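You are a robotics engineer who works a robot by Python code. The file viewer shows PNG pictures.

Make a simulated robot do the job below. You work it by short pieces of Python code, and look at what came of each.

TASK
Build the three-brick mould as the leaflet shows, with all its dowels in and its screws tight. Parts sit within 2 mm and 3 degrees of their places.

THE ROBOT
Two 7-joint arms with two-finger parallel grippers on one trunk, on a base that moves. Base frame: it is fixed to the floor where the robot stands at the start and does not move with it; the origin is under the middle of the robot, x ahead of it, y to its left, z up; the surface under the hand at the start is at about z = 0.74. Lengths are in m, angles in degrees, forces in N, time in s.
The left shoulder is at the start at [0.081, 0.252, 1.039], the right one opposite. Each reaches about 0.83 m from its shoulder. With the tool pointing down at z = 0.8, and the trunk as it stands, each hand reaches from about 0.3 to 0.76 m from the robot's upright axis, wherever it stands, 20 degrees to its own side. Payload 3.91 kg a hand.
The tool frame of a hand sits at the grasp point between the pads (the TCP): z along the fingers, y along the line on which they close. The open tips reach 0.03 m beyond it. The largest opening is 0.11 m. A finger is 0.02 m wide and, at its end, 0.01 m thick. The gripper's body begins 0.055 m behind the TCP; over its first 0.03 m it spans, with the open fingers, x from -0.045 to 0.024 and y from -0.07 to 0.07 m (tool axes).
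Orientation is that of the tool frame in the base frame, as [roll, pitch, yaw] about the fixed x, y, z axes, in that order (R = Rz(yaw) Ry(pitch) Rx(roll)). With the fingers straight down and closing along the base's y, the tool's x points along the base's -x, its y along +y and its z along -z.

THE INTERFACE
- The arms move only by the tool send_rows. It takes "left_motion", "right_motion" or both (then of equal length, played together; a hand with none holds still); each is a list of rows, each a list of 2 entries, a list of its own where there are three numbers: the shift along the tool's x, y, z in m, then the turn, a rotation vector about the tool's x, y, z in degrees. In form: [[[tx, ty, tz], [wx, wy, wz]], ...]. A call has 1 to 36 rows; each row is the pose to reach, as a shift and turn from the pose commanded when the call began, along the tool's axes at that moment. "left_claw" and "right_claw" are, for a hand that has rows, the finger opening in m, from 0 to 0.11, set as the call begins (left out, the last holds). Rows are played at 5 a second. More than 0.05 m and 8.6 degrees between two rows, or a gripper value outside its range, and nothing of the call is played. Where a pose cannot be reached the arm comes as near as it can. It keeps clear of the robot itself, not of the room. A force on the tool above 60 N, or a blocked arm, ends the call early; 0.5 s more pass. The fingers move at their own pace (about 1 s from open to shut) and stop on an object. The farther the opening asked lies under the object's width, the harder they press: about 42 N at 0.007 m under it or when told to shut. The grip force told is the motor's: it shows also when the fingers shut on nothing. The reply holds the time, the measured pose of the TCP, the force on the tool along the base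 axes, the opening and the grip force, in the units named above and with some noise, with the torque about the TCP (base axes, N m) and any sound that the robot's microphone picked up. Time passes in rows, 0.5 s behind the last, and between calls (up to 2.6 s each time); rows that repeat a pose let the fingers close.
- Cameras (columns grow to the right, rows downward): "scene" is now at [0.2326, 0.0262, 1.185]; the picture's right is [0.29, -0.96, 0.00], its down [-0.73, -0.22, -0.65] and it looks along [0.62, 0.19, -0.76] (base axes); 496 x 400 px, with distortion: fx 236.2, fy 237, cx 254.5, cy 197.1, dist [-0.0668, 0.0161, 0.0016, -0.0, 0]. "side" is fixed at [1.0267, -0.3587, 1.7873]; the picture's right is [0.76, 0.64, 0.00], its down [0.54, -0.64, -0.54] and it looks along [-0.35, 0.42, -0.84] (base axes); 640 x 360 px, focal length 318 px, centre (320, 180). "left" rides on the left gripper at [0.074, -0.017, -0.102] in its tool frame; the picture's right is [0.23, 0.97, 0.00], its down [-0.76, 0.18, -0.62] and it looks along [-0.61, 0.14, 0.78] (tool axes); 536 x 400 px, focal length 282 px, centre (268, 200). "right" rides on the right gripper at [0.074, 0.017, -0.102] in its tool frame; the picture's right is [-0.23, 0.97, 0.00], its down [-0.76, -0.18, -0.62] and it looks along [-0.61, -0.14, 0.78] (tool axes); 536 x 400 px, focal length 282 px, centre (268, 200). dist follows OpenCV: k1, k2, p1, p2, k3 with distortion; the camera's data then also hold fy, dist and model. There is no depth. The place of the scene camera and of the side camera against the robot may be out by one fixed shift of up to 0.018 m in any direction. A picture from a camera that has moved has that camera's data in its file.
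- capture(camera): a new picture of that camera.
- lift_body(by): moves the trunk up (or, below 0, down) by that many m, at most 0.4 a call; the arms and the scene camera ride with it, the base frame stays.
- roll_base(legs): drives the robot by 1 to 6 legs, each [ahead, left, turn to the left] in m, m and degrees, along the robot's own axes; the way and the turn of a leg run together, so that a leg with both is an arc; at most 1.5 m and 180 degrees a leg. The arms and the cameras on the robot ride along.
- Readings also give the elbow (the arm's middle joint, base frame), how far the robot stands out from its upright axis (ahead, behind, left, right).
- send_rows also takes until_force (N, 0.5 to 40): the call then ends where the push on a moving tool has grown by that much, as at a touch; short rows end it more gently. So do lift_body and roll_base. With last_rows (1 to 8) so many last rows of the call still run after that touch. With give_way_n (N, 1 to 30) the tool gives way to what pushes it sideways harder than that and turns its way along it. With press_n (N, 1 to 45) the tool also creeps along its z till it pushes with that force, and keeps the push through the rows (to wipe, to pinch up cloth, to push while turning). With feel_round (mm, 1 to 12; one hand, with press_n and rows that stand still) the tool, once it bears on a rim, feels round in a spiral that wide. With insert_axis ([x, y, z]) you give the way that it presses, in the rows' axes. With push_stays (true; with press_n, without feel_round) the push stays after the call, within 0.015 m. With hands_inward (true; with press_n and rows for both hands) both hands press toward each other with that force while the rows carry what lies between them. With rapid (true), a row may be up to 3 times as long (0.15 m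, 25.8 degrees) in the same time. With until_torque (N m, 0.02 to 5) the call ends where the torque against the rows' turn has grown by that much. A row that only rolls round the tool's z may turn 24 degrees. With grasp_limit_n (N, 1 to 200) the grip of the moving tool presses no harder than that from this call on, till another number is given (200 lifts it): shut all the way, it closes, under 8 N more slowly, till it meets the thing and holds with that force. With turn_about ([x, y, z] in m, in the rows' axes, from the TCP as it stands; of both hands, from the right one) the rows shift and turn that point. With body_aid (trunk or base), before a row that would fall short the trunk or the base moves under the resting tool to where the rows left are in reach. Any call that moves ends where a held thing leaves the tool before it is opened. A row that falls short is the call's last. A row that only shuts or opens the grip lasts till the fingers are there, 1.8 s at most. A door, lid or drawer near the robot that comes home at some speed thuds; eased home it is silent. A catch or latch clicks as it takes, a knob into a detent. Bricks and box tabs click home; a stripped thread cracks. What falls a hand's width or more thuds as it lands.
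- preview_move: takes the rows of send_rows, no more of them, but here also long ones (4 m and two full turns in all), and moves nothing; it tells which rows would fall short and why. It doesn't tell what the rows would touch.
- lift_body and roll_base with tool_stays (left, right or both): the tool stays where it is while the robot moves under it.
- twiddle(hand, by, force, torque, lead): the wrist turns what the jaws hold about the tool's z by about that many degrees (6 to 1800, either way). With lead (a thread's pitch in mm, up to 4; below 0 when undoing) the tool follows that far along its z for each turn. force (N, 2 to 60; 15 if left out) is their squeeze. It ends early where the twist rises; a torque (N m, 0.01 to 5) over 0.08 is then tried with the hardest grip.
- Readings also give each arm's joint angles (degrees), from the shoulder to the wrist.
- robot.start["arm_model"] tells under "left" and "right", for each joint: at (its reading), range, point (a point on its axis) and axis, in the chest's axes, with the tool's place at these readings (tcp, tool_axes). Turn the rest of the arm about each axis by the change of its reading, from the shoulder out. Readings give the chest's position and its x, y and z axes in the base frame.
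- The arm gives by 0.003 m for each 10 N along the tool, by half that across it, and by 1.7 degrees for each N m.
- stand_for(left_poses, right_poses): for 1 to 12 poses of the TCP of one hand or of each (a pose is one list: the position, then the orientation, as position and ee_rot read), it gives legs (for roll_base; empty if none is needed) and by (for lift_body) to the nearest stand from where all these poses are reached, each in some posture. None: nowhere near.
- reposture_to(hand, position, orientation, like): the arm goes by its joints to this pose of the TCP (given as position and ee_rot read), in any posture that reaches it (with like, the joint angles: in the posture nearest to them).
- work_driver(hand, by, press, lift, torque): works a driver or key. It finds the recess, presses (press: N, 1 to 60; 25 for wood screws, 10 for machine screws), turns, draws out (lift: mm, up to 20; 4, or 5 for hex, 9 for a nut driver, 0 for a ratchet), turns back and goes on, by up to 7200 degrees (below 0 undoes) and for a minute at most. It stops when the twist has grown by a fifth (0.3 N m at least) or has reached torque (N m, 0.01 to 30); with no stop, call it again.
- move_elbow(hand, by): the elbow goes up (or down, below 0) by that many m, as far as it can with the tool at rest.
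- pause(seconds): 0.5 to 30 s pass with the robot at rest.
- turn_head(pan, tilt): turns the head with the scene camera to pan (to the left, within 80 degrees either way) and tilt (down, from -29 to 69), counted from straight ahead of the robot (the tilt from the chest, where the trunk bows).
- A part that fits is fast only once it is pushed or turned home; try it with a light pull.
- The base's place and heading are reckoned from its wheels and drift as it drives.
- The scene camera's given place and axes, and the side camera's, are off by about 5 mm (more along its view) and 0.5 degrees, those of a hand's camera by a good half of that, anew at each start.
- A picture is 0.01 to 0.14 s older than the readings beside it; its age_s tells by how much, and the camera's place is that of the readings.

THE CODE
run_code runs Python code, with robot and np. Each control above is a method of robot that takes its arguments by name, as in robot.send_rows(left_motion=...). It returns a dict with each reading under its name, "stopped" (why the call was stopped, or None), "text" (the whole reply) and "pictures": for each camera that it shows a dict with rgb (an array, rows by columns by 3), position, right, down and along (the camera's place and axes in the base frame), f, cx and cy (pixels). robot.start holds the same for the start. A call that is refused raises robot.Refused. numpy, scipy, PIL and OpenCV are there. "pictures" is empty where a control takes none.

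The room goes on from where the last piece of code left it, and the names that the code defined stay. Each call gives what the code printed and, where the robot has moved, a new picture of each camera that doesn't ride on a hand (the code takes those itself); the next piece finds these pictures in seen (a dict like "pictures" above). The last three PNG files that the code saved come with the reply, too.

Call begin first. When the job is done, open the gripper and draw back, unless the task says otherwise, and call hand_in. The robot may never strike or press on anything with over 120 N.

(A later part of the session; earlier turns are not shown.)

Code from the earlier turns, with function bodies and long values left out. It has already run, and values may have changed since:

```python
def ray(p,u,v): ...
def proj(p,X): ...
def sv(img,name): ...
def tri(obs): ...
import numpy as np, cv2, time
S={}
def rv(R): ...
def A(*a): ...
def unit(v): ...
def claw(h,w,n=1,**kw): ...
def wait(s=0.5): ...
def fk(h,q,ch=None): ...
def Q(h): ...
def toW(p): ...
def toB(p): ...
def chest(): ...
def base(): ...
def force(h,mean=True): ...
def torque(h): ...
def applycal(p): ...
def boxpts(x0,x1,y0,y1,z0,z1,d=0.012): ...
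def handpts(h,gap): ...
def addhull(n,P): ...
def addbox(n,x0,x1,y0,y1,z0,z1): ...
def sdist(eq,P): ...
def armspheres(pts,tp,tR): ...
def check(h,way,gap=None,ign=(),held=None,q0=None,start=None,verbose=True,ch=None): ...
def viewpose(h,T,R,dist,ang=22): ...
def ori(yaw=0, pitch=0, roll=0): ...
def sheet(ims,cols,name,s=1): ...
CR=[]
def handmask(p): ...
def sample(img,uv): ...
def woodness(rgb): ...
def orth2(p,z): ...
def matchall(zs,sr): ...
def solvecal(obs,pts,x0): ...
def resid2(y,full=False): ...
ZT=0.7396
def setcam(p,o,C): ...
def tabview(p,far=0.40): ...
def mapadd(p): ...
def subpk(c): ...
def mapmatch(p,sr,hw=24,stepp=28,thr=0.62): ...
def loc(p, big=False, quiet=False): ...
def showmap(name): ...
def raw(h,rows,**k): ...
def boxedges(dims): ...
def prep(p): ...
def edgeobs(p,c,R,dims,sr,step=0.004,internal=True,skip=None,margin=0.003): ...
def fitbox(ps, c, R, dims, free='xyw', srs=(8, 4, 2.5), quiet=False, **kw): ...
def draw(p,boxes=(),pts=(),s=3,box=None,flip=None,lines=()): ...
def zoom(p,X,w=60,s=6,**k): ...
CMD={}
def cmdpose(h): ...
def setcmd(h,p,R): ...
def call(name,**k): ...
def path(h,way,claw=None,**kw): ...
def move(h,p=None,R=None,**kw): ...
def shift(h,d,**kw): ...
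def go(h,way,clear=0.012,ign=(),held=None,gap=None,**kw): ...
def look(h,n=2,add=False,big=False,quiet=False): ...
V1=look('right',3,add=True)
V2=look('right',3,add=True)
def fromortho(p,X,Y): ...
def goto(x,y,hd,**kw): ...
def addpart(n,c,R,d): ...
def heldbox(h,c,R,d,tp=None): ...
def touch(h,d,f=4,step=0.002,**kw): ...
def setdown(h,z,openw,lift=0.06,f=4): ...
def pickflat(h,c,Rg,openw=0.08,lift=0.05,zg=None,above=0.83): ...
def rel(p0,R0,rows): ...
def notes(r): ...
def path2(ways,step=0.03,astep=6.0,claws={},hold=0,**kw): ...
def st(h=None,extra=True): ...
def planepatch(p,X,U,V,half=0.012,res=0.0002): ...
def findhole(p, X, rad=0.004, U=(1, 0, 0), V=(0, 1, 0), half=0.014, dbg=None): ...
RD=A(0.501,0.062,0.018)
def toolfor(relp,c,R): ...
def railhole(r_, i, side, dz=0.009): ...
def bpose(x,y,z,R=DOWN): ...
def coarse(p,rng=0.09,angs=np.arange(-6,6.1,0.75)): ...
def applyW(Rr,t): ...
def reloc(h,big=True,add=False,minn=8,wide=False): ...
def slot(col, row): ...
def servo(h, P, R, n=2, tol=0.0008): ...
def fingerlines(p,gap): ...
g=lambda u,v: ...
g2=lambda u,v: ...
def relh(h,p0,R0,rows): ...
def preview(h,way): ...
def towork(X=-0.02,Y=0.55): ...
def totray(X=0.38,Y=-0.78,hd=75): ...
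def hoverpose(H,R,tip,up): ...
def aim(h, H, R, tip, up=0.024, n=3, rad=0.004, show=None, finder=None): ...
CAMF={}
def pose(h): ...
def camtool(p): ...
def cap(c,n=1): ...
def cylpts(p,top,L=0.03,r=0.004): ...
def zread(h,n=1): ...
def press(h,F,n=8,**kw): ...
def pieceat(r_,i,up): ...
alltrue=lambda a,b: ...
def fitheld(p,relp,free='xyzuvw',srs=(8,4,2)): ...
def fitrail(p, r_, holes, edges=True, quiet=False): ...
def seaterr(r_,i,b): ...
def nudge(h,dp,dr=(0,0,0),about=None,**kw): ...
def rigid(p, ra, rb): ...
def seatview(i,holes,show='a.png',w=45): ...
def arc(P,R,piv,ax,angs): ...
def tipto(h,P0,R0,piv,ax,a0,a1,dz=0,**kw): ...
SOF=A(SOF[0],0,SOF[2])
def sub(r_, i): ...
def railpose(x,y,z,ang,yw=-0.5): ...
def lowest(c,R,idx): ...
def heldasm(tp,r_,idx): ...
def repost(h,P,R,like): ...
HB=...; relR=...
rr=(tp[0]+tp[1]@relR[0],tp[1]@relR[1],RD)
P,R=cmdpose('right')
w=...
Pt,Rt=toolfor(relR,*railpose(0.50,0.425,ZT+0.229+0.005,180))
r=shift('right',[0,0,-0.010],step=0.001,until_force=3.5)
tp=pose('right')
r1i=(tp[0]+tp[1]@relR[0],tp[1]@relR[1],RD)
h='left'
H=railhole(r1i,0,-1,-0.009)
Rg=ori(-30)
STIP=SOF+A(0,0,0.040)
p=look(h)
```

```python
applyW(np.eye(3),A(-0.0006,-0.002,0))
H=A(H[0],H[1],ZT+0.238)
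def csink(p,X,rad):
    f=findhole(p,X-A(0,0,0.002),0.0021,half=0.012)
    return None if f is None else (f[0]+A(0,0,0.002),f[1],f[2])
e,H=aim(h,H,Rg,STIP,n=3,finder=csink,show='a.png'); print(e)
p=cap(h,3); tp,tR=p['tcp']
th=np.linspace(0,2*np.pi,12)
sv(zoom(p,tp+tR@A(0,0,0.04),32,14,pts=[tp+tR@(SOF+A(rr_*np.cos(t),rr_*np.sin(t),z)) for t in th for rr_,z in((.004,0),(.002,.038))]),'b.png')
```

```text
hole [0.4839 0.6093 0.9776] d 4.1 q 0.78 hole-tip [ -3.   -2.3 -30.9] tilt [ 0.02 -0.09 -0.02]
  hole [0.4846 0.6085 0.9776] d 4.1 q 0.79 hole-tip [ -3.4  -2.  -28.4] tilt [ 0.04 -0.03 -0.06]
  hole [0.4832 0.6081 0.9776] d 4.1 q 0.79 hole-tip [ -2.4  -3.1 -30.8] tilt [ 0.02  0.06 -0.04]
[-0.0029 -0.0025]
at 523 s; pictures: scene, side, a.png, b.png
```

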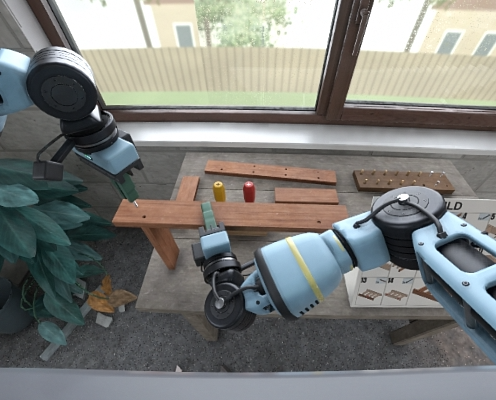

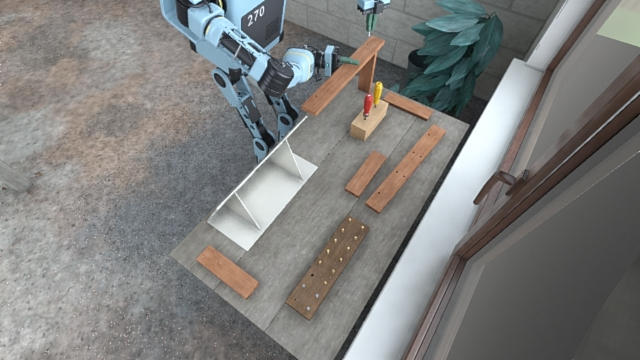

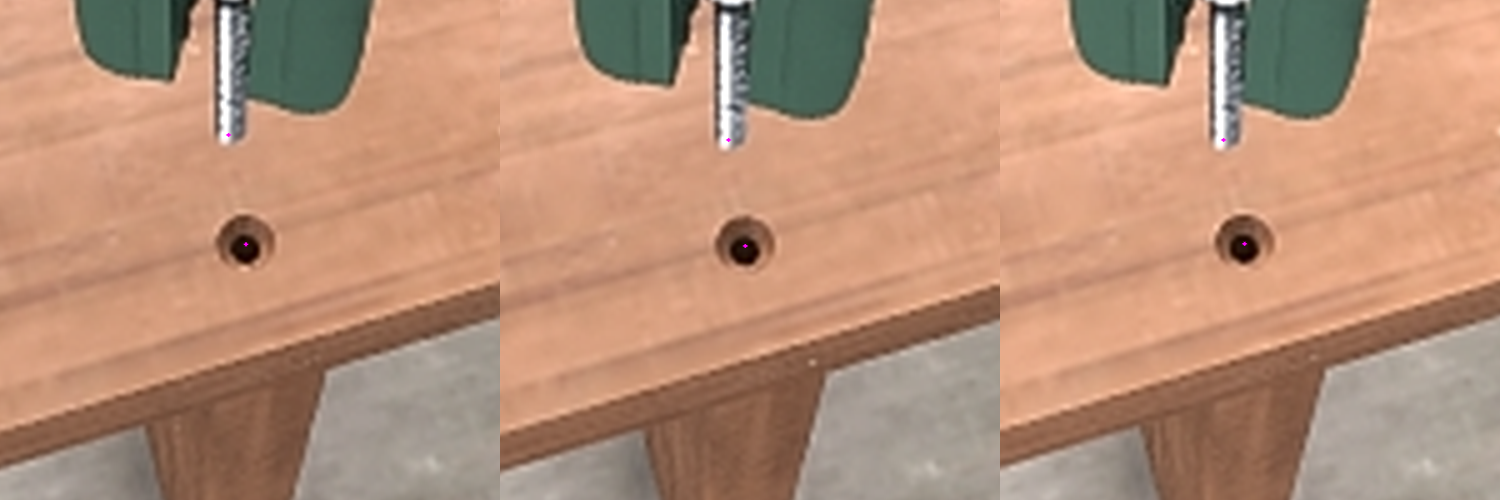

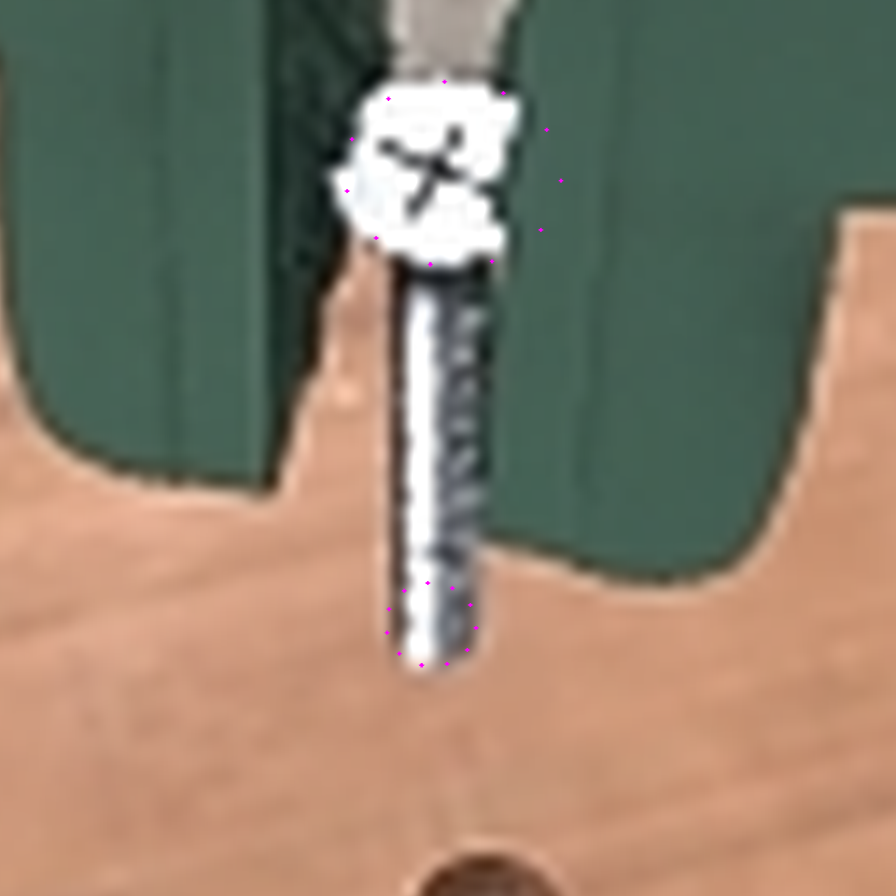

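```python
CAMF['left'][0]=CAMF['left'][0]-A(0,0.0004,0); SOF=SOF+A(0,0,0); STIP=SOF+A(0,0,0.04)
pc,Rc=cmdpose(h)
P=A(pc[0]+e[0],pc[1]+e[1],H[2]+STIP[2]+0.004)
move(h,P,Rg,step=0.006)
r=move(h,P-A(0,0,0.028),Rg,step=0.0015,until_force=3); wait(0.6); st(h,False); st('right',False)
print('depth',(H[2]+STIP[2]-pose(h)[0][2])*1000)
p=cap(h,2); sv(zoom(p,H,45,8,pts=[H]),'a.png')
```

```text
stopped: stopped in row 19 (left hand): the force on the tool changed by as much as was asked
left p [0.4835 0.6069 1.0171] z [-0. -0. -1.] y [ 0.501  0.866 -0.   ] F [ 0.1 -0.1  0.2] T [ 0.02 -0.02  0.01] gap 0.0064 gf 30.9
right p [0.4925 0.4711 0.9681] z [0.942 0.335 0.002] y [-0.     0.006 -1.   ] F [-0.1 -0.2 -4.8] T [-0.03  0.02  0.01] gap 0.0179 gf 41.8
depth 20.983516392969914
at 529 s; pictures: scene, side, a.png
```

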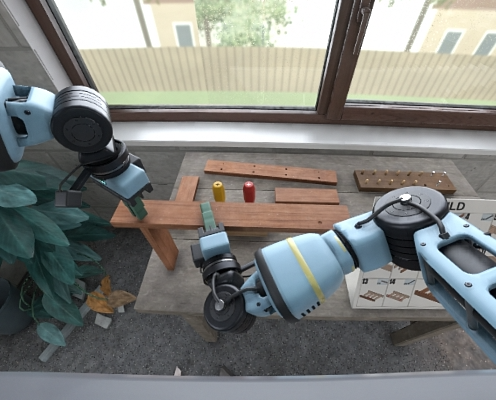

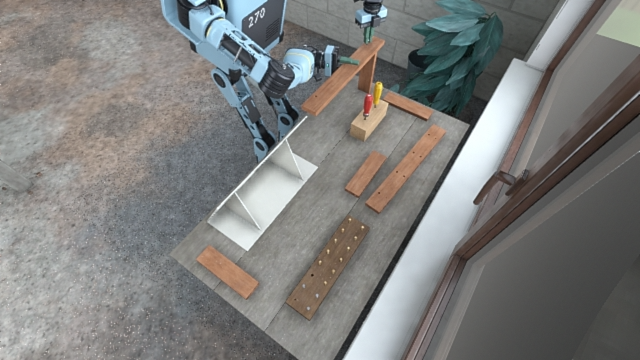

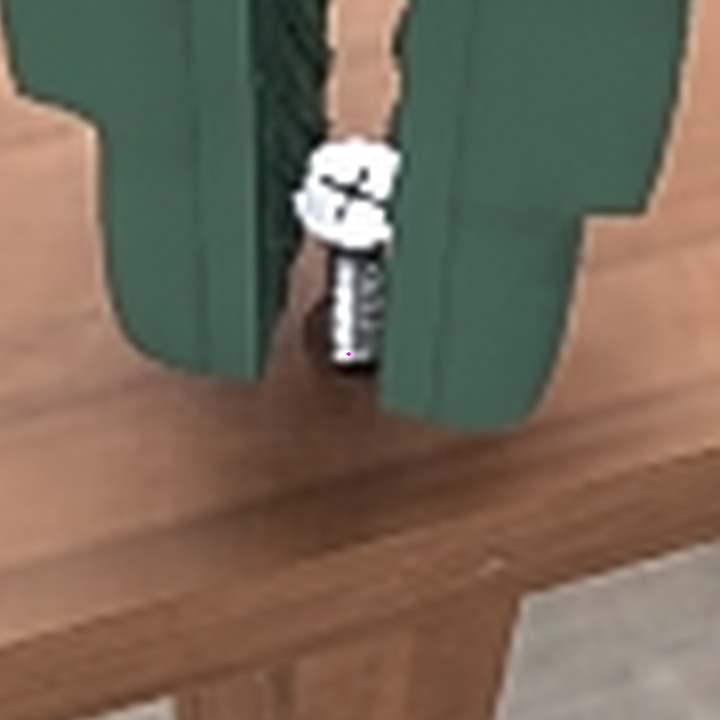

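```python
shift('right',[0,0,-0.0012],hold=2); st('right',False)
press(h,6,5); st(h,False); z1=pose(h)[0][2]
rows=[[[0,0,0],[0,0,a]] for a in np.arange(10,101,10)]+[[[0,0,0],[0,0,100]]]*2
r=call('send_rows',left_motion=rows,press_n=8); CMD[h]=None; print(r['stopped']); st(h); st('right',False); print('sank',(z1-pose(h)[0][2])*1000)
p=cap(h,2); sv(zoom(p,H,45,8,pts=[H]),'a.png')
```

```text
right p [0.4925 0.471  0.9676] z [0.942 0.335 0.003] y [ 0.     0.009 -1.   ] F [-0.2 -0.  -3.2] T [ 0.06 -0.    0.01] gap 0.0179 gf 42.2
left p [0.4842 0.6067 1.0165] z [ 0.001  0.002 -1.   ] y [0.501 0.866 0.002] F [-0.5  0.   5.9] T [ 0.02 -0.    0.02] gap 0.0064 gf 31.0
None
left p [0.4848 0.606  1.0162] z [ 0.007  0.003 -1.   ] y [ 0.769 -0.639  0.003] F [ 0.3 -0.7  7.7] T [-0.04  0.    0.05] gap 0.0061 gf 30.3
    q [121.6, 46.0, -113.0, 113.2, 95.4, -75.2, -66.9] elbow [0.322 0.857 1.279]
right p [0.4896 0.47   0.9671] z [0.943 0.333 0.005] y [ 0.001  0.012 -1.   ] F [-0.1  0.1 -2. ] T [ 0.14  0.02 -0.07] gap 0.0179 gf 41.6
sank 0.29999999999996696
at 534 s; pictures: scene, side, a.png
```

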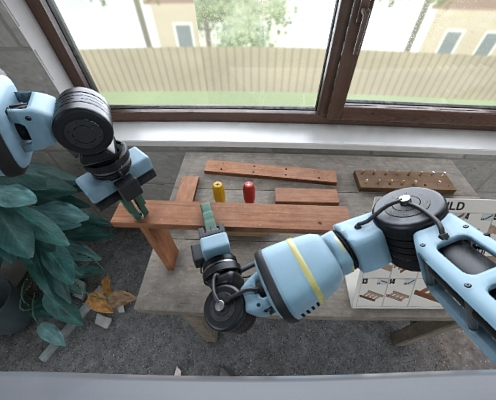

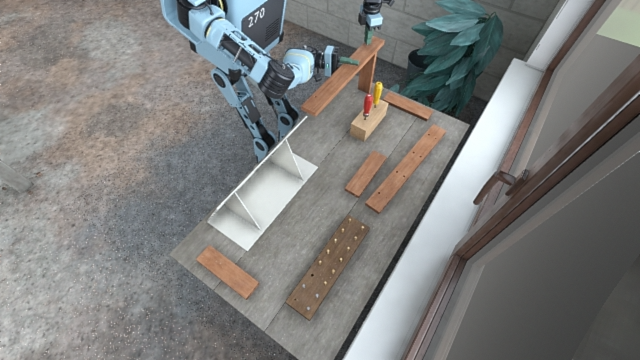

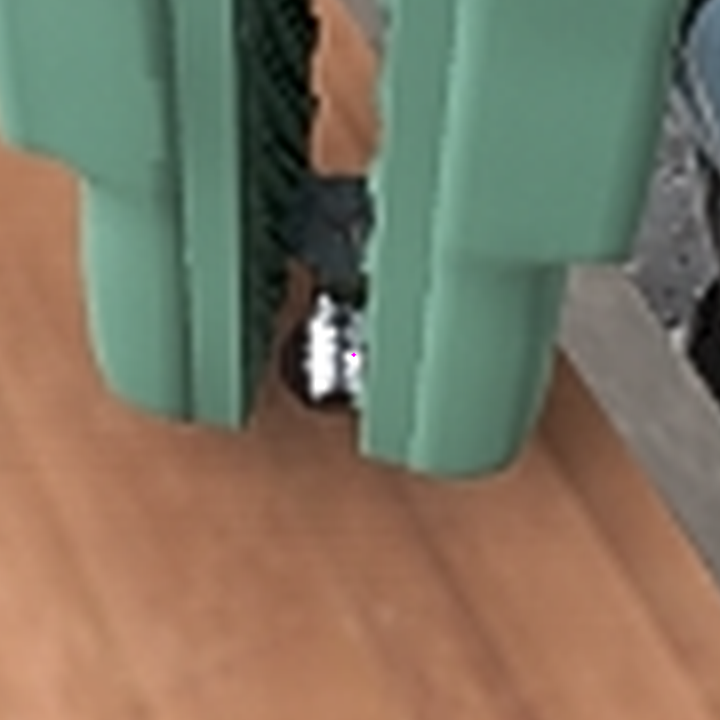

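```python
press(h,2,3); claw(h,0.02,2); shift(h,[0,0,0.04],step=0.008)
go(h,[(A(0.484,0.607,1.06),ori(-60))],claw=0.06); p=cap(h,3); a=zoom(p,H,45,6,pts=[H,H+A(0,0,.0185)])
DT=A(0.6202,0.3923,0.9381)
go(h,[(A(0.52,0.58,1.10),ori(-75)),(A(0.615,0.47,1.06),ori(-90))],claw=0.11); d1=look(h,3)
go(h,[(A(0.62,0.41,1.01),ori(-90))]); d2=look(h,3); st()
sheet([a,zoom(d1,DT-A(0,0,.04),54,5,pts=[DT]),zoom(d2,DT-A(0,0,.03),54,5,pts=[DT])],3,'a.png')
```

```text
loc left n 326 inl 324 med 0.06 d [-1.4   1.18 -0.45  0.09 -0.05 -0.14]
  loc left n 300 inl 295 med 0.06 d [-0.21  0.6  -0.97  0.07 -0.13 -0.06]
left p [0.6199 0.41   1.0097] z [ 0.002 -0.002 -1.   ] y [ 1.    -0.004  0.002] F [-0.5  0.5 -0.8] T [ 0.01  0.03 -0.02] gap 0.1098 gf 0.1
    q [112.4, 4.1, -107.5, 61.1, 104.3, -78.4, -37.2] elbow [0.416 0.639 1.254]
right p [0.4902 0.4698 0.967 ] z [0.943 0.333 0.005] y [ 0.001  0.012 -1.   ] F [ 0.7 -0.5 -1.1] T [0.16 0.02 0.  ] gap 0.0179 gf 42.3
    q [83.5, 4.8, -117.4, 105.2, -29.9, -93.3, 20.5] elbow [0.398 0.136 1.085]
at 543 s; pictures: scene, side, a.png
```

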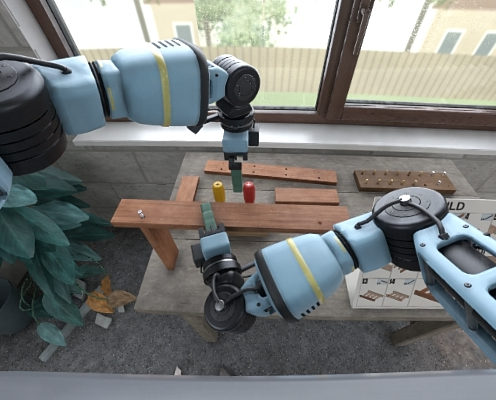

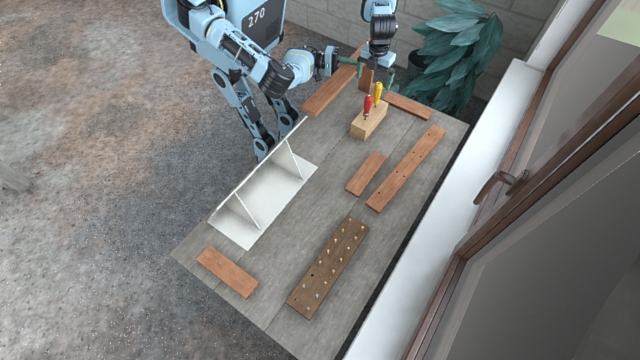

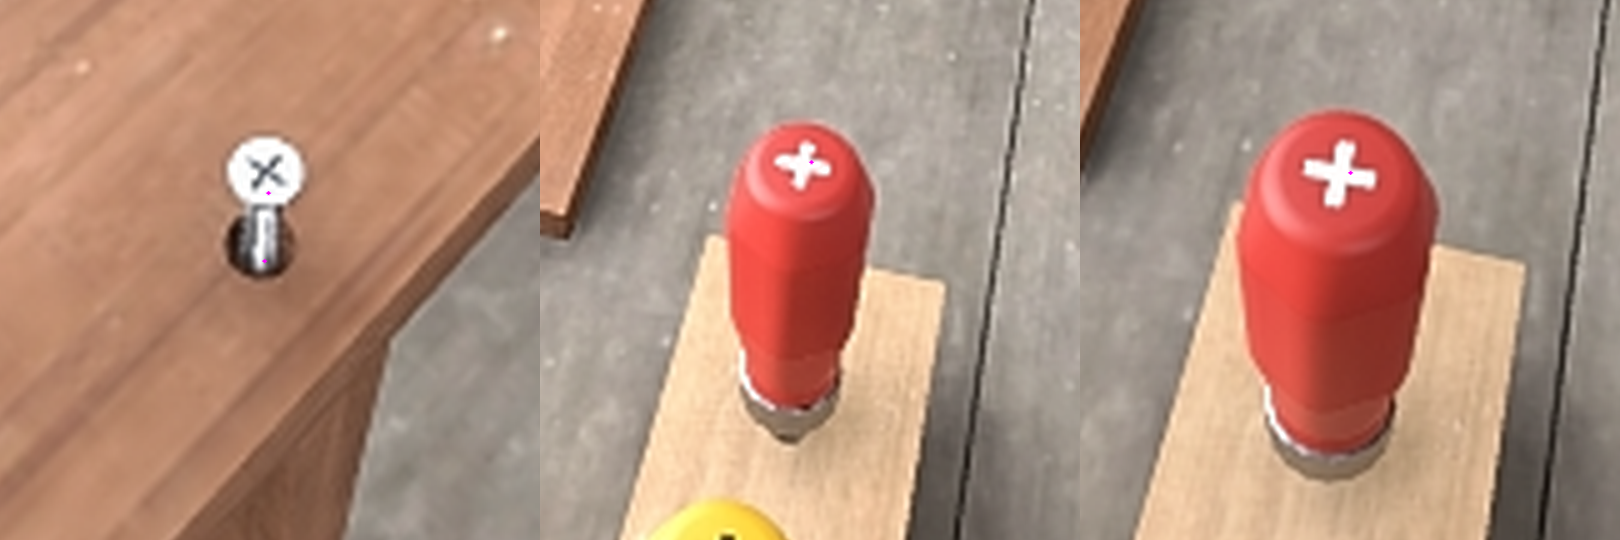

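```python
def redness(im): im=im.astype(np.float32); return (im[...,0]-im[...,1])/(im[...,0]+im[...,1]+20)
def widthprof(p,top,zs):
    out=[]
    for dz in zs:
        c=top-A(0,0,dz); v=c-p['position']; u=unit(np.cross(v,[0,0,1])); s=np.arange(-0.025,0.025,0.0001)
        val=sample(redness(p['rgb']),proj(p,c+s[:,None]*u)); m=val>0.5*(np.percentile(val,80)+0.1)
        i=len(s)//2; a=i; b=i
        while a>0 and m[a]: a-=1
        while b<len(s)-1 and m[b]: b+=1
        out.append((round((s[b]-s[a])*1000,1),round((s[b]+s[a])*500,1)))
    print('az',round(np.degrees(np.arctan2(v[1],v[0]))),out)
zs=(0.025,0.035,0.045,0.055,0.065)
for p_ in(V1,V2,CR[0],d1,d2): widthprof(p_,DT,zs)
DV=[]
for P,R in [(A(0.635,0.42,1.02),ori(-135)),(A(0.65,0.385,1.02),ori(-178)),(A(0.665,0.392,0.99),ori(-178))]:
    go(h,[(P,R)]); DV.append(look(h,3)); widthprof(DV[-1],DT,zs)
sheet([zoom(p_,DT-A(0,0,.03),54,5,pts=[DT]) for p_ in DV],3,'a.png'); st(h)
```

```text
az -17 [(np.float64(29.2), np.float64(0.1)), (np.float64(28.4), np.float64(0.3)), (np.float64(28.1), np.float64(0.3)), (np.float64(27.6), np.float64(0.4)), (np.float64(26.3), np.float64(0.5))]
az -15 [(np.float64(29.8), np.float64(-0.1)), (np.float64(29.0), np.float64(0.1)), (np.float64(28.3), np.float64(0.1)), (np.float64(28.2), np.float64(0.3)), (np.float64(27.5), np.float64(0.3))]
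az 3 [(np.float64(0.0), np.float64(-0.0)), (np.float64(0.0), np.float64(-0.0)), (np.float64(29.1), np.float64(1.5)), (np.float64(28.1), np.float64(1.7)), (np.float64(25.1), np.float64(1.8))]
az -83 [(np.float64(28.8), np.float64(-1.9)), (np.float64(28.5), np.float64(-2.0)), (np.float64(28.2), np.float64(-1.9)), (np.float64(27.9), np.float64(-2.0)), (np.float64(27.4), np.float64(-1.9))]
az -82 [(np.float64(29.5), np.float64(-2.0)), (np.float64(29.3), np.float64(-2.0)), (np.float64(28.9), np.float64(-2.0)), (np.float64(28.9), np.float64(-2.0)), (np.float64(28.4), np.float64(-1.9))]
  loc left n 340 inl 331 med 0.06 d [-0.39  0.15  0.91  0.15 -0.07  0.08]
az -123 [(np.float64(31.1), np.float64(-2.4)), (np.float64(30.2), np.float64(-2.4)), (np.float64(29.8), np.float64(-2.4)), (np.float64(29.7), np.float64(-2.6)), (np.float64(28.3), np.float64(-2.7))]
  loc left n 350 inl 333 med 0.08 d [ 0.1   0.19  0.69  0.1  -0.06 -0.2 ]
az -175 [(np.float64(19.2), np.float64(5.0)), (np.float64(31.4), np.float64(-1.5)), (np.float64(31.4), np.float64(-1.5)), (np.float64(30.8), np.float64(-1.7)), (np.float64(29.8), np.float64(-1.7))]
  loc left n 281 inl 269 med 0.08 d [ 0.48 -0.53  0.06  0.04 -0.16 -0.12]
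az -172 [(np.float64(31.5), np.float64(-1.5)), (np.float64(31.4), np.float64(-1.6)), (np.float64(31.0), np.float64(-1.6)), (np.float64(30.5), np.float64(-1.8)), (np.float64(29.7), np.float64(-1.7))]
left p [0.6631 0.392  0.9901] z [-0.003 -0.002 -1.   ] y [ 0.032 -0.999  0.002] F [ 0.3 -0.2 -0.1] T [-0.01  0.    0.01] gap 0.1098 gf 0.0
    q [105.0, -8.6, -102.1, 32.2, 99.8, -83.0, -139.3] elbow [0.409 0.563 1.213]
at 548 s; pictures: scene, side, a.png
```

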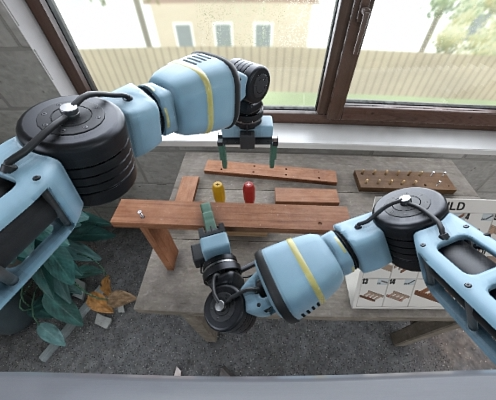

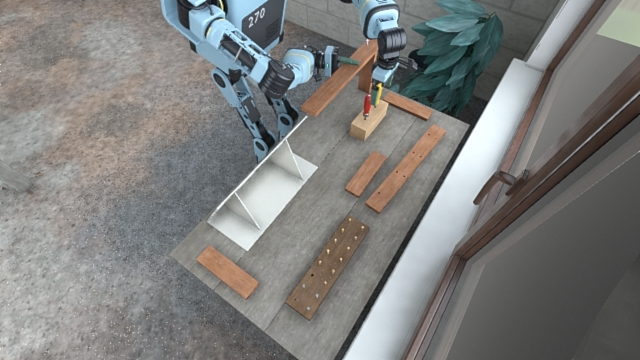

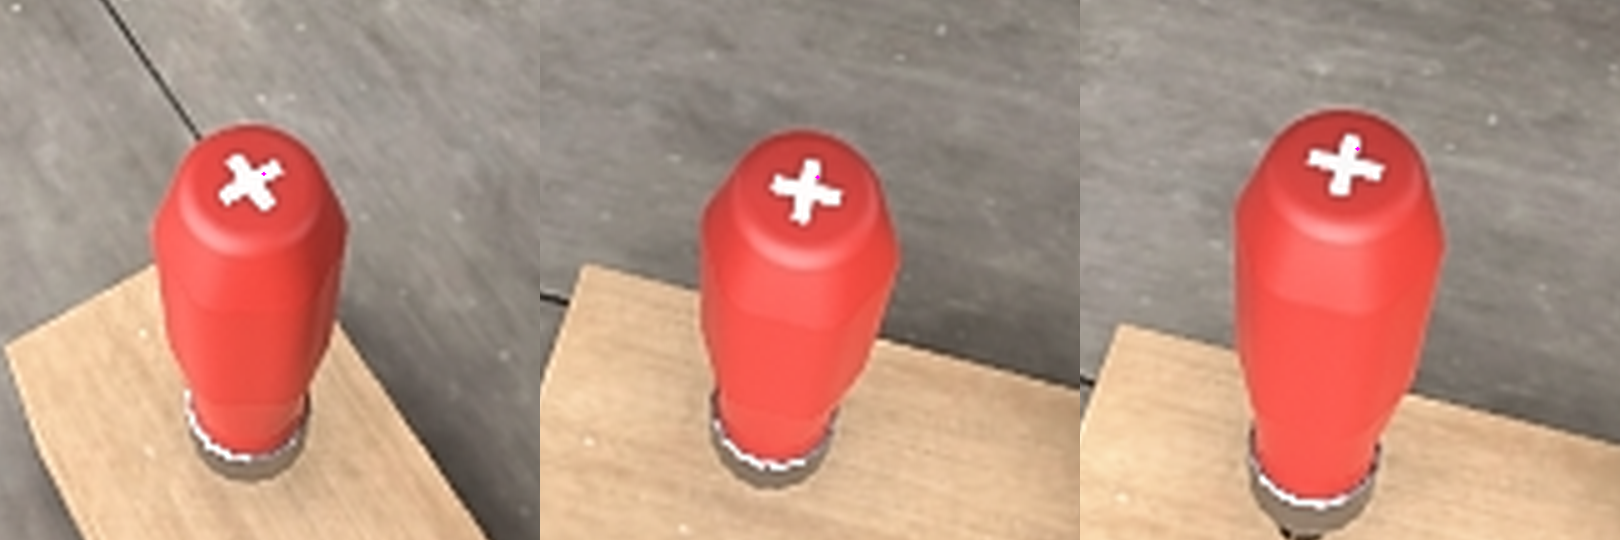

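```python
def whitemark(p,X,half=0.008):
    im,ok,s=planepatch(p,X,A(1,0,0),A(0,1,0),half); g=im[...,2].astype(float); w=np.clip(g-(np.median(g)+g.max())/2,0,None)
    w*=np.hypot(s[:,None],s[None,:])<half
    return np.array(X)+A((w.sum(1)@s)/w.sum(),(w.sum(0)@s)/w.sum(),0)
obs_=[]
for p_ in [d1,d2]+DV:
    m=whitemark(p_,whitemark(p_,DT+A(.002,-.001,0))); obs_.append((p_,*proj(p_,m)[0]))
DT2,res_=tri(obs_); print(DT2,res_)
Rg=ori(-90.5)
go(h,[(A(0.63,0.392,1.0),ori(-135)),(A(DT2[0],DT2[1],0.985),Rg)],claw=0.05)
p=cap(h,2); m=whitemark(p,whitemark(p,DT2)); e=m-p['tcp'][0]; print(e)
check(h,[(A(DT2[0],DT2[1],0.889),Rg)],ign=('drivers',))
r=shift(h,A(e[0]*0.7,e[1]*0.7,e[2]-0.049),step=0.007,until_force=4); st(h,False)
p=cap(h,2); sv(draw(p,s=2,lines=fingerlines(p,S['left_finger_gap'])),'a.png')
```

```text
[0.6218 0.3912 0.9357] [0.00026, 0.00021, 0.00015, 0.00032, 0.00026]
[ 0.0007 -0.0005 -0.0473]
  check left ikfail 0 q [  99.   -4. -111.   48.  100.  -70.  -41.] [('r1/body', 0.018), ('r1/arm', 0.038), ('block/fing', 0.042), ('r1/fing', 0.046)]
left p [0.6227 0.3895 0.888 ] z [-0.002 -0.002 -1.   ] y [ 1.    -0.008 -0.002] F [-0.3  0.  -0.2] T [ 0.    0.01 -0.01] gap 0.0495 gf 0.1
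at 556 s; pictures: scene, side, a.png
```

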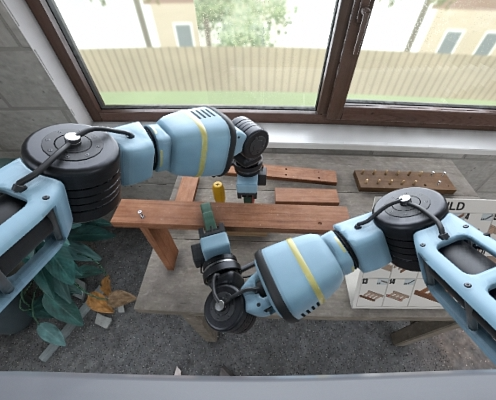

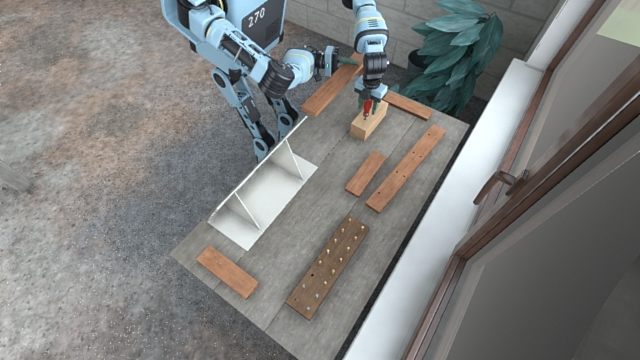

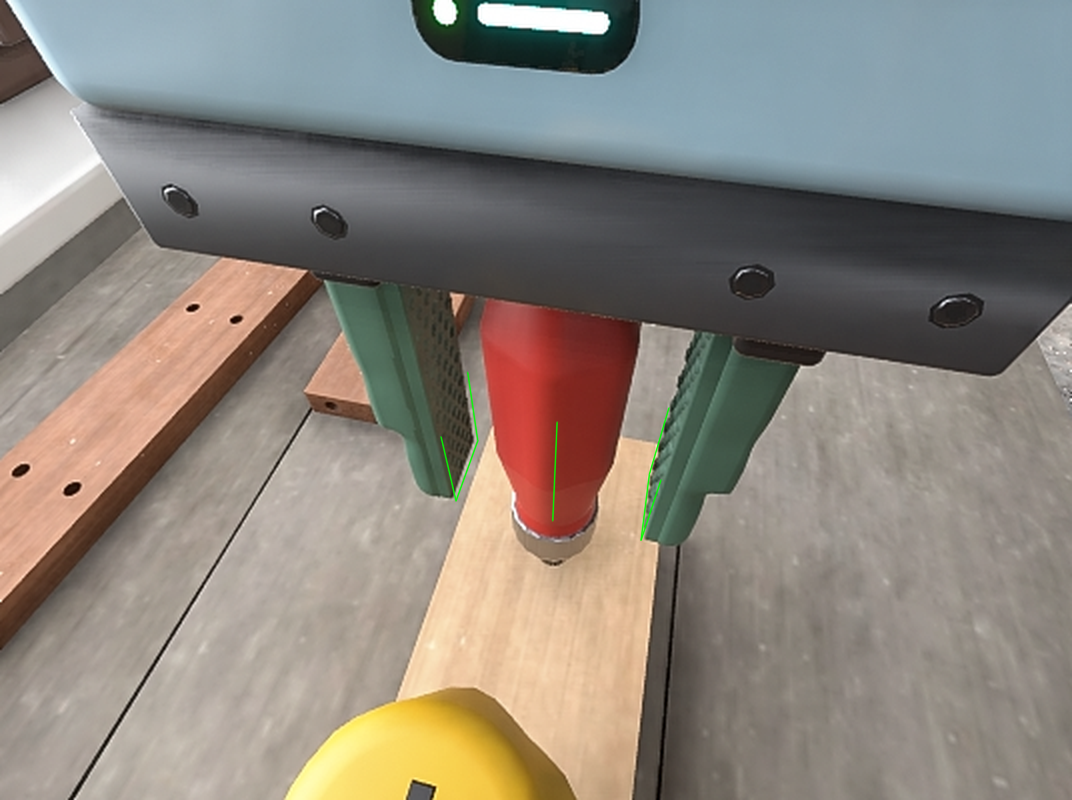

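```python
r=shift(h,[0,0,-0.0045],step=0.0015,until_force=3); claw(h,0.0,3,grasp_limit_n=200); wait(0.8); st(h,False)
p=look(h); DRG=p['tcpt']; print('grip pose',DRG[0],rv(DRG[1]@Rg.T)); DRCMD=cmdpose(h)
r=shift(h,[0,0,0.085],step=0.004,until_force=8); st(h,False)
if not r['stopped']:
    shift(h,[0,0,0.03],step=0.01); p=look(h,3); tp,tR=p['tcpt']
    sv(zoom(p,tp+tR@A(0,0,0.1),45,10,pts=[tp+tR@A(0,0,z) for z in(0.07,0.1,0.12,0.14)]),'a.png')
    sc=cap('scene',3); sd=cap('side',3); tp,tR=pose(h)
    sheet([zoom(q_,tp+tR@A(0,0,0.06),40,8,pts=[tp+tR@A(0,0,z) for z in(0,0.1,0.12,0.14)]) for q_ in(sc,sd)],2,'b.png')
```

```text
left p [0.6228 0.3906 0.8822] z [-0.002 -0.002 -1.   ] y [ 1.    -0.008 -0.002] F [-0.  -0.   0.4] T [ 0.03 -0.01 -0.04] gap 0.0269 gf 42.4
  loc left n 221 inl 213 med 0.04 d [-1.48  0.45  0.    0.04  0.04 -0.08]
grip pose [0.6223 0.3922 0.8835] [-0.0071  0.111  -0.0589]
left p [0.6218 0.3913 0.9685] z [-0.002 -0.002 -1.   ] y [ 1.    -0.008 -0.002] F [-0.1 -0.5 -0.9] T [ 0.03 -0.    0.  ] gap 0.0269 gf 42.3
  loc left n 288 inl 281 med 0.05 d [ 0.01  0.3   0.25  0.08 -0.11 -0.01]
at 564 s; pictures: scene, side, a.png, b.png
```

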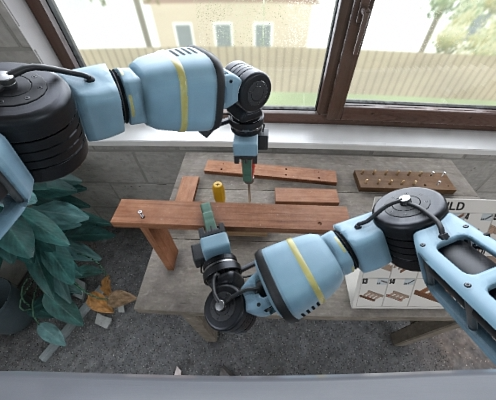

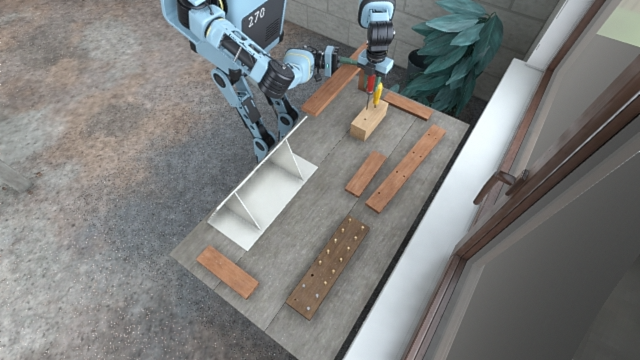

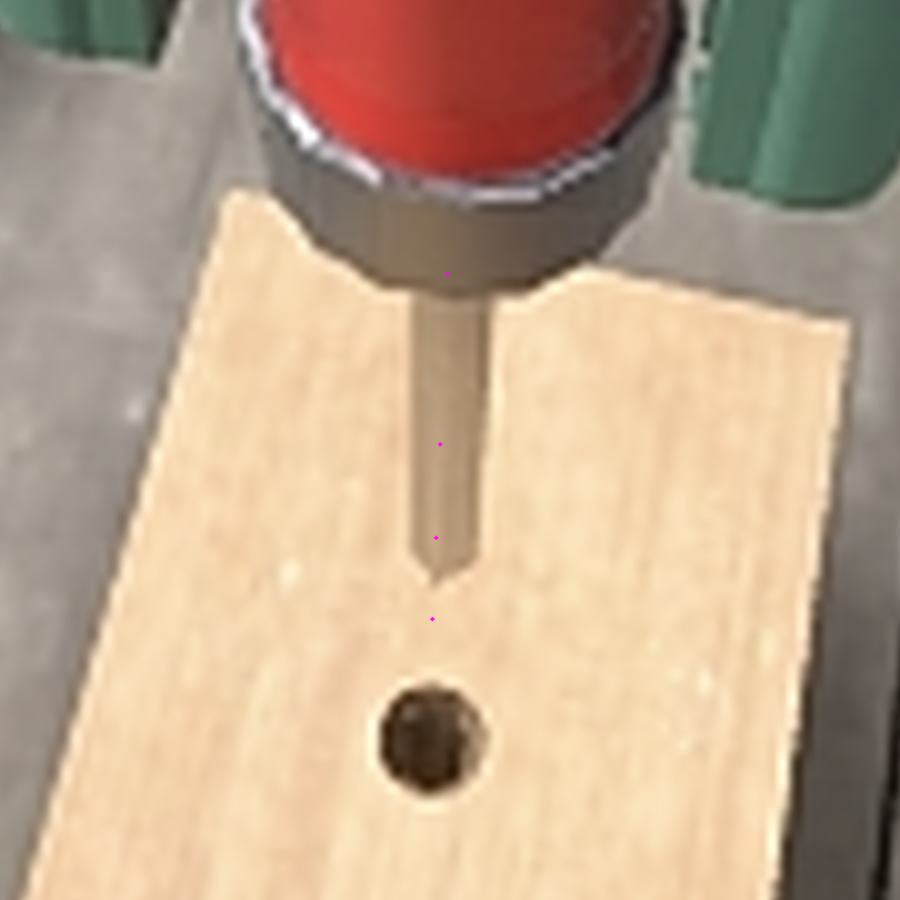

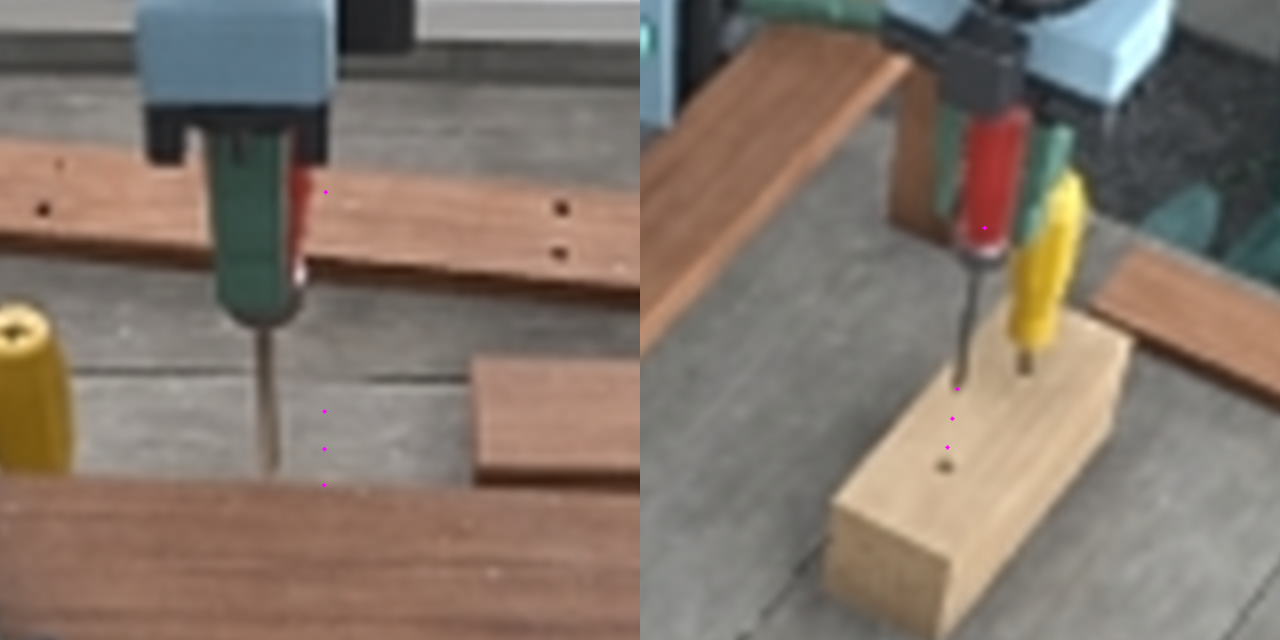

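```python
def unzoom(p,X,w,s,u,v):
    u0,v0=proj(p,X)[0]; u0=int(np.clip(u0,w,p['rgb'].shape[1]-w)); v0=int(np.clip(v0,w,p['rgb'].shape[0]-w))
    return (u0+w-(u+.5)/s-.5,v0+w-(v+.5)/s-.5) if p['cam'] in('left','right') else (u0-w+(u+.5)/s-.5,v0-w+(v+.5)/s-.5)
tp,tR=p['tcpt']; tipuv=unzoom(p,tp+tR@A(0,0,0.1),45,10,435,583); o,d=ray(p,*tipuv); o=tR.T@(o-tp); d=tR.T@d
tipat=lambda z,o=o,d=d:o+d*(z-o[2])/d[2]
print([tipat(z) for z in(0.125,0.13,0.135,0.14)])
BH=findhole(p,A(0.622,0.391,0.8126),0.005); print('block hole',BH)
DH=boxpts(-.004,.004,-.004,.004,0.03,0.14)
go(h,[(A(0.60,0.42,1.16),Rg),(A(0.516,0.607,1.16),ori(-45))],held=DH,ign=('drivers',),step=0.02); Rg=ori(-45); st()
p=cap(h,2); f=csink(p,H,0)
go(h,[(A(0.518,0.607,1.128),Rg)],step=0.01,clear=0.005)
r=shift(h,[0,0,-0.03],step=0.0015,until_force=3); press(h,3,4); st(h,False); zt_=pose(h)[0][2]-(ZT+0.238); print('tip z',zt_,tipat(zt_))
p=cap(h,2); print(p['tcp'][0]); a=zoom(p,p['tcp'][0]+p['tcp'][1]@A(0,0,.125),40,8,pts=[p['tcp'][0]+p['tcp'][1]@tipat(zt_)])
shift(h,[0,0,0.045],step=0.008); sv(a,'a.png')
```

```text
[array([ 0.0019, -0.0004,  0.125 ]), array([ 0.0003, -0.0002,  0.13  ]), array([-0.0014,  0.0001,  0.135 ]), array([-0.003 ,  0.0004,  0.14  ])]
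block hole (array([0.6218, 0.3897, 0.8126]), np.float64(0.005087469468136553), 0.6753191947937012)
left p [0.5132 0.6078 1.1606] z [ 0.002 -0.002 -1.   ] y [0.707 0.708 0.   ] F [-0.6 -1.  -0.7] T [-0.05 -0.02 -0.01] gap 0.0269 gf 41.8
    q [136.9, 42.0, -109.8, 101.7, 112.5, -87.4, 8.8] elbow [0.309 0.841 1.354]
right p [0.49   0.4703 0.967 ] z [0.943 0.333 0.003] y [-0.     0.011 -1.   ] F [-0.  -0.4 -3. ] T [ 0.17 -0.04 -0.04] gap 0.0179 gf 41.7
    q [83.5, 4.8, -117.4, 105.1, -29.9, -93.3, 20.5] elbow [0.396 0.135 1.087]
  stopped: stopped in row 12 (left hand): the force on the tool changed by as much as was asked
left p [0.5185 0.6066 1.1147] z [ 0.004 -0.001 -1.   ] y [0.707 0.708 0.002] F [-0.   0.1  1.6] T [ 0.03 -0.01  0.04] gap 0.0266 gf 41.4
tip z 0.13709999999999956 [-0.002   0.0002  0.1371]
[0.5172 0.6084 1.1149]
at 575 s; pictures: scene, side, a.png
```

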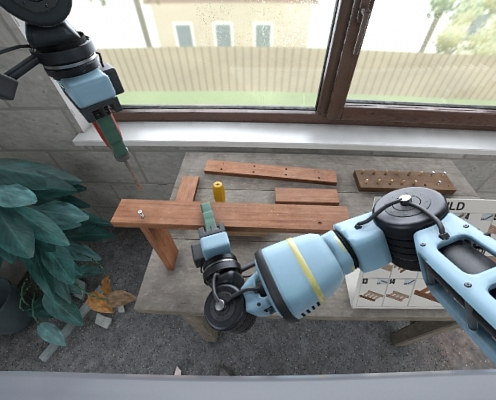

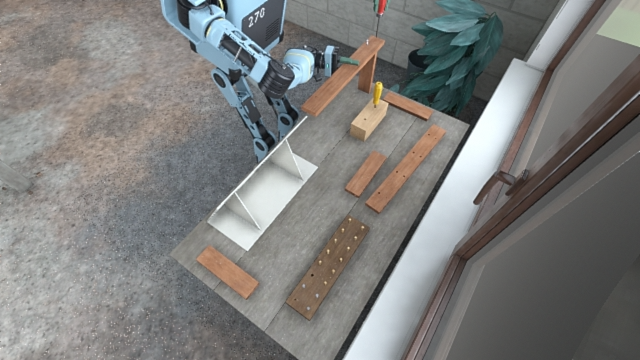

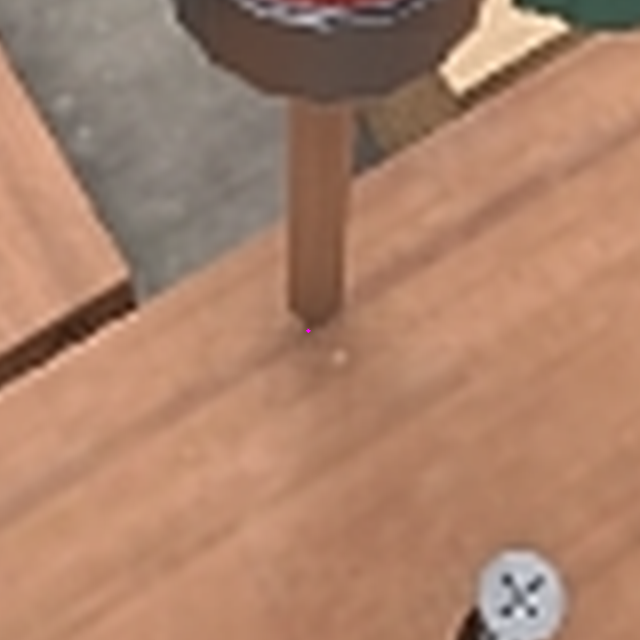

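```python
DTIP=A(-0.0026,0.0001,0.1371)
def screwhead(p,X,rad=0.004,dbg=None):
    # disc that is less red than the wood round it
    q_=dict(p); w=woodness(p['rgb']); q_['rgb']=np.clip(w[...,None]*900+20,0,255).astype(np.uint8).repeat(3,2)
    return findhole(q_,X,0.004,half=0.012,dbg=dbg)
Rg=ori(-10); SH=A(H[0],H[1],ZT+0.238+0.0185)
go(h,[(hoverpose(SH,Rg,DTIP,0.035),Rg)],clear=0.005); st(h)
e,SH=aim(h,SH,Rg,DTIP,n=3,finder=screwhead,show='a.png'); print(e)
```

```text
left p [0.48   0.6077 1.1676] z [-0.003  0.001 -1.   ] y [0.171 0.985 0.   ] F [ 0.1  0.4 -1.4] T [ 0.02  0.02 -0.01] gap 0.0266 gf 41.9
    q [139.5, 44.8, -111.1, 108.8, 113.9, -86.9, 47.4] elbow [0.291 0.852 1.362]
  hole [0.484  0.6063 0.9961] d 8.4 q 0.79 hole-tip [  2.2  -2.6 -34.6] tilt [-0.1  -0.11  0.11]
  hole [0.4842 0.6062 0.9961] d 8.5 q 0.80 hole-tip [  2.   -2.8 -31.4] tilt [-0.13 -0.07  0.1 ]
  hole [0.4835 0.6059 0.9961] d 8.5 q 0.80 hole-tip [  2.   -2.9 -34.2] tilt [-0.1  -0.18  0.13]
[ 0.0021 -0.0028]
at 578 s; pictures: scene, side, a.png
```

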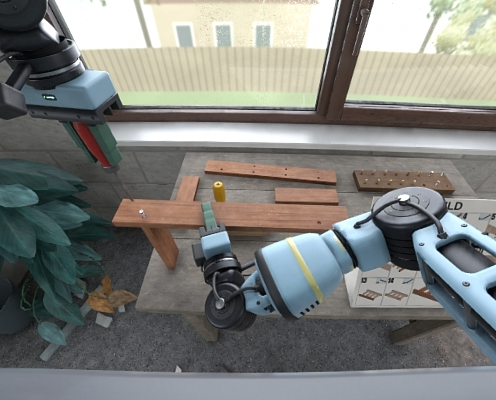

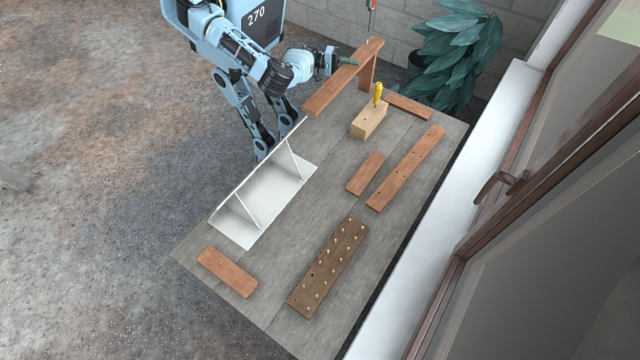

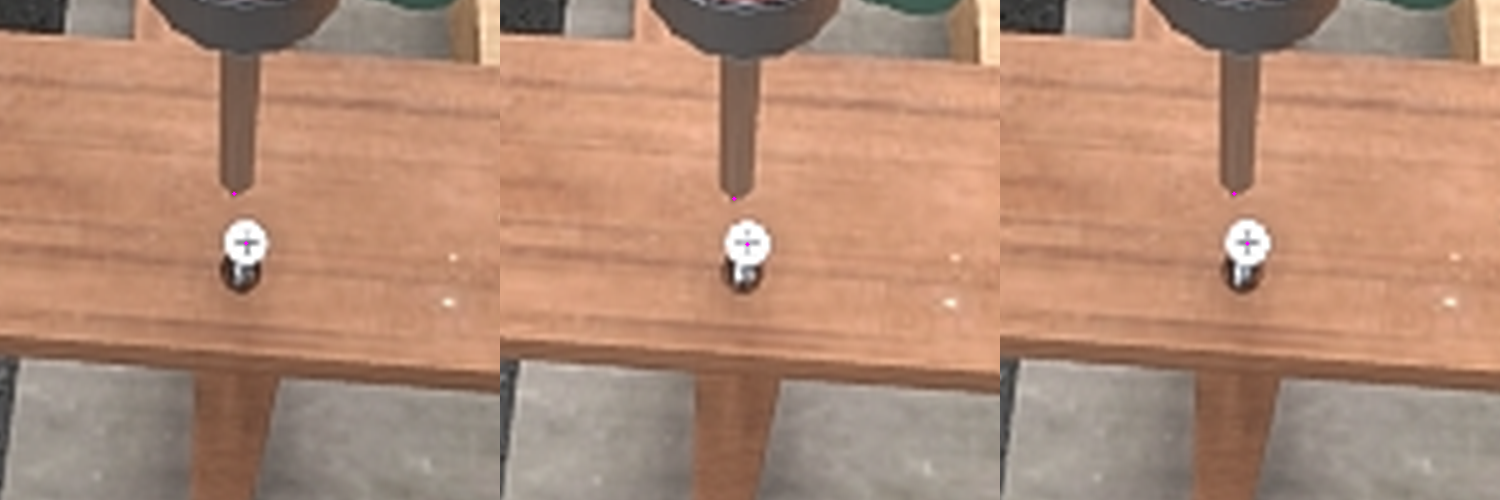

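```python
pc,Rc=cmdpose(h); dz=SH[2]+0.006+DTIP[2]-pose(h)[0][2]
move(h,pc+A(e[0],e[1],dz),Rg,step=0.006,hold=2); st(h,False); z1=pose(h)[0][2]
p=cap(h,2); a=zoom(p,SH,40,7,pts=[SH,p['tcp'][0]+p['tcp'][1]@DTIP])
t0=time.time(); r=call('work_driver',hand='left',by=720,press=25,lift=0); print(r['stopped'],time.time()-t0); st()
p=cap(h,2); b=zoom(p,SH,40,7,pts=[SH,p['tcp'][0]+p['tcp'][1]@DTIP]); sheet([a,b],2,'a.png')
print('tip above rail',(pose(h)[0][2]-DTIP[2]-ZT-0.238)*1000)
```

```text
left p [0.4822 0.6051 1.1393] z [ 0.     0.002 -1.   ] y [0.176 0.984 0.002] F [-0.1  0.1 -0.7] T [-0.01  0.01 -0.03] gap 0.0266 gf 41.8
  >> turned: 717.0
None 76.12703800201416
left p [0.4843 0.6052 1.128 ] z [-0.014 -0.01  -1.   ] y [-0.649  0.761  0.002] F [0.  0.7 5.8] T [0.04 0.01 0.03] gap 0.0266 gf 42.1
    q [93.5, 42.5, -58.5, 109.9, 90.8, -114.8, 104.4] elbow [0.333 0.847 1.188]
right p [0.49   0.47   0.9674] z [0.942 0.335 0.002] y [-0.001  0.009 -1.   ] F [-0.9  0.7 -5.5] T [-0.05  0.02  0.08] gap 0.0179 gf 41.8
    q [83.0, 4.8, -117.6, 104.7, -29.9, -92.9, 20.8] elbow [0.397 0.136 1.088]
tip above rail 13.299999999999423
at 634 s; pictures: scene, side, a.png
```

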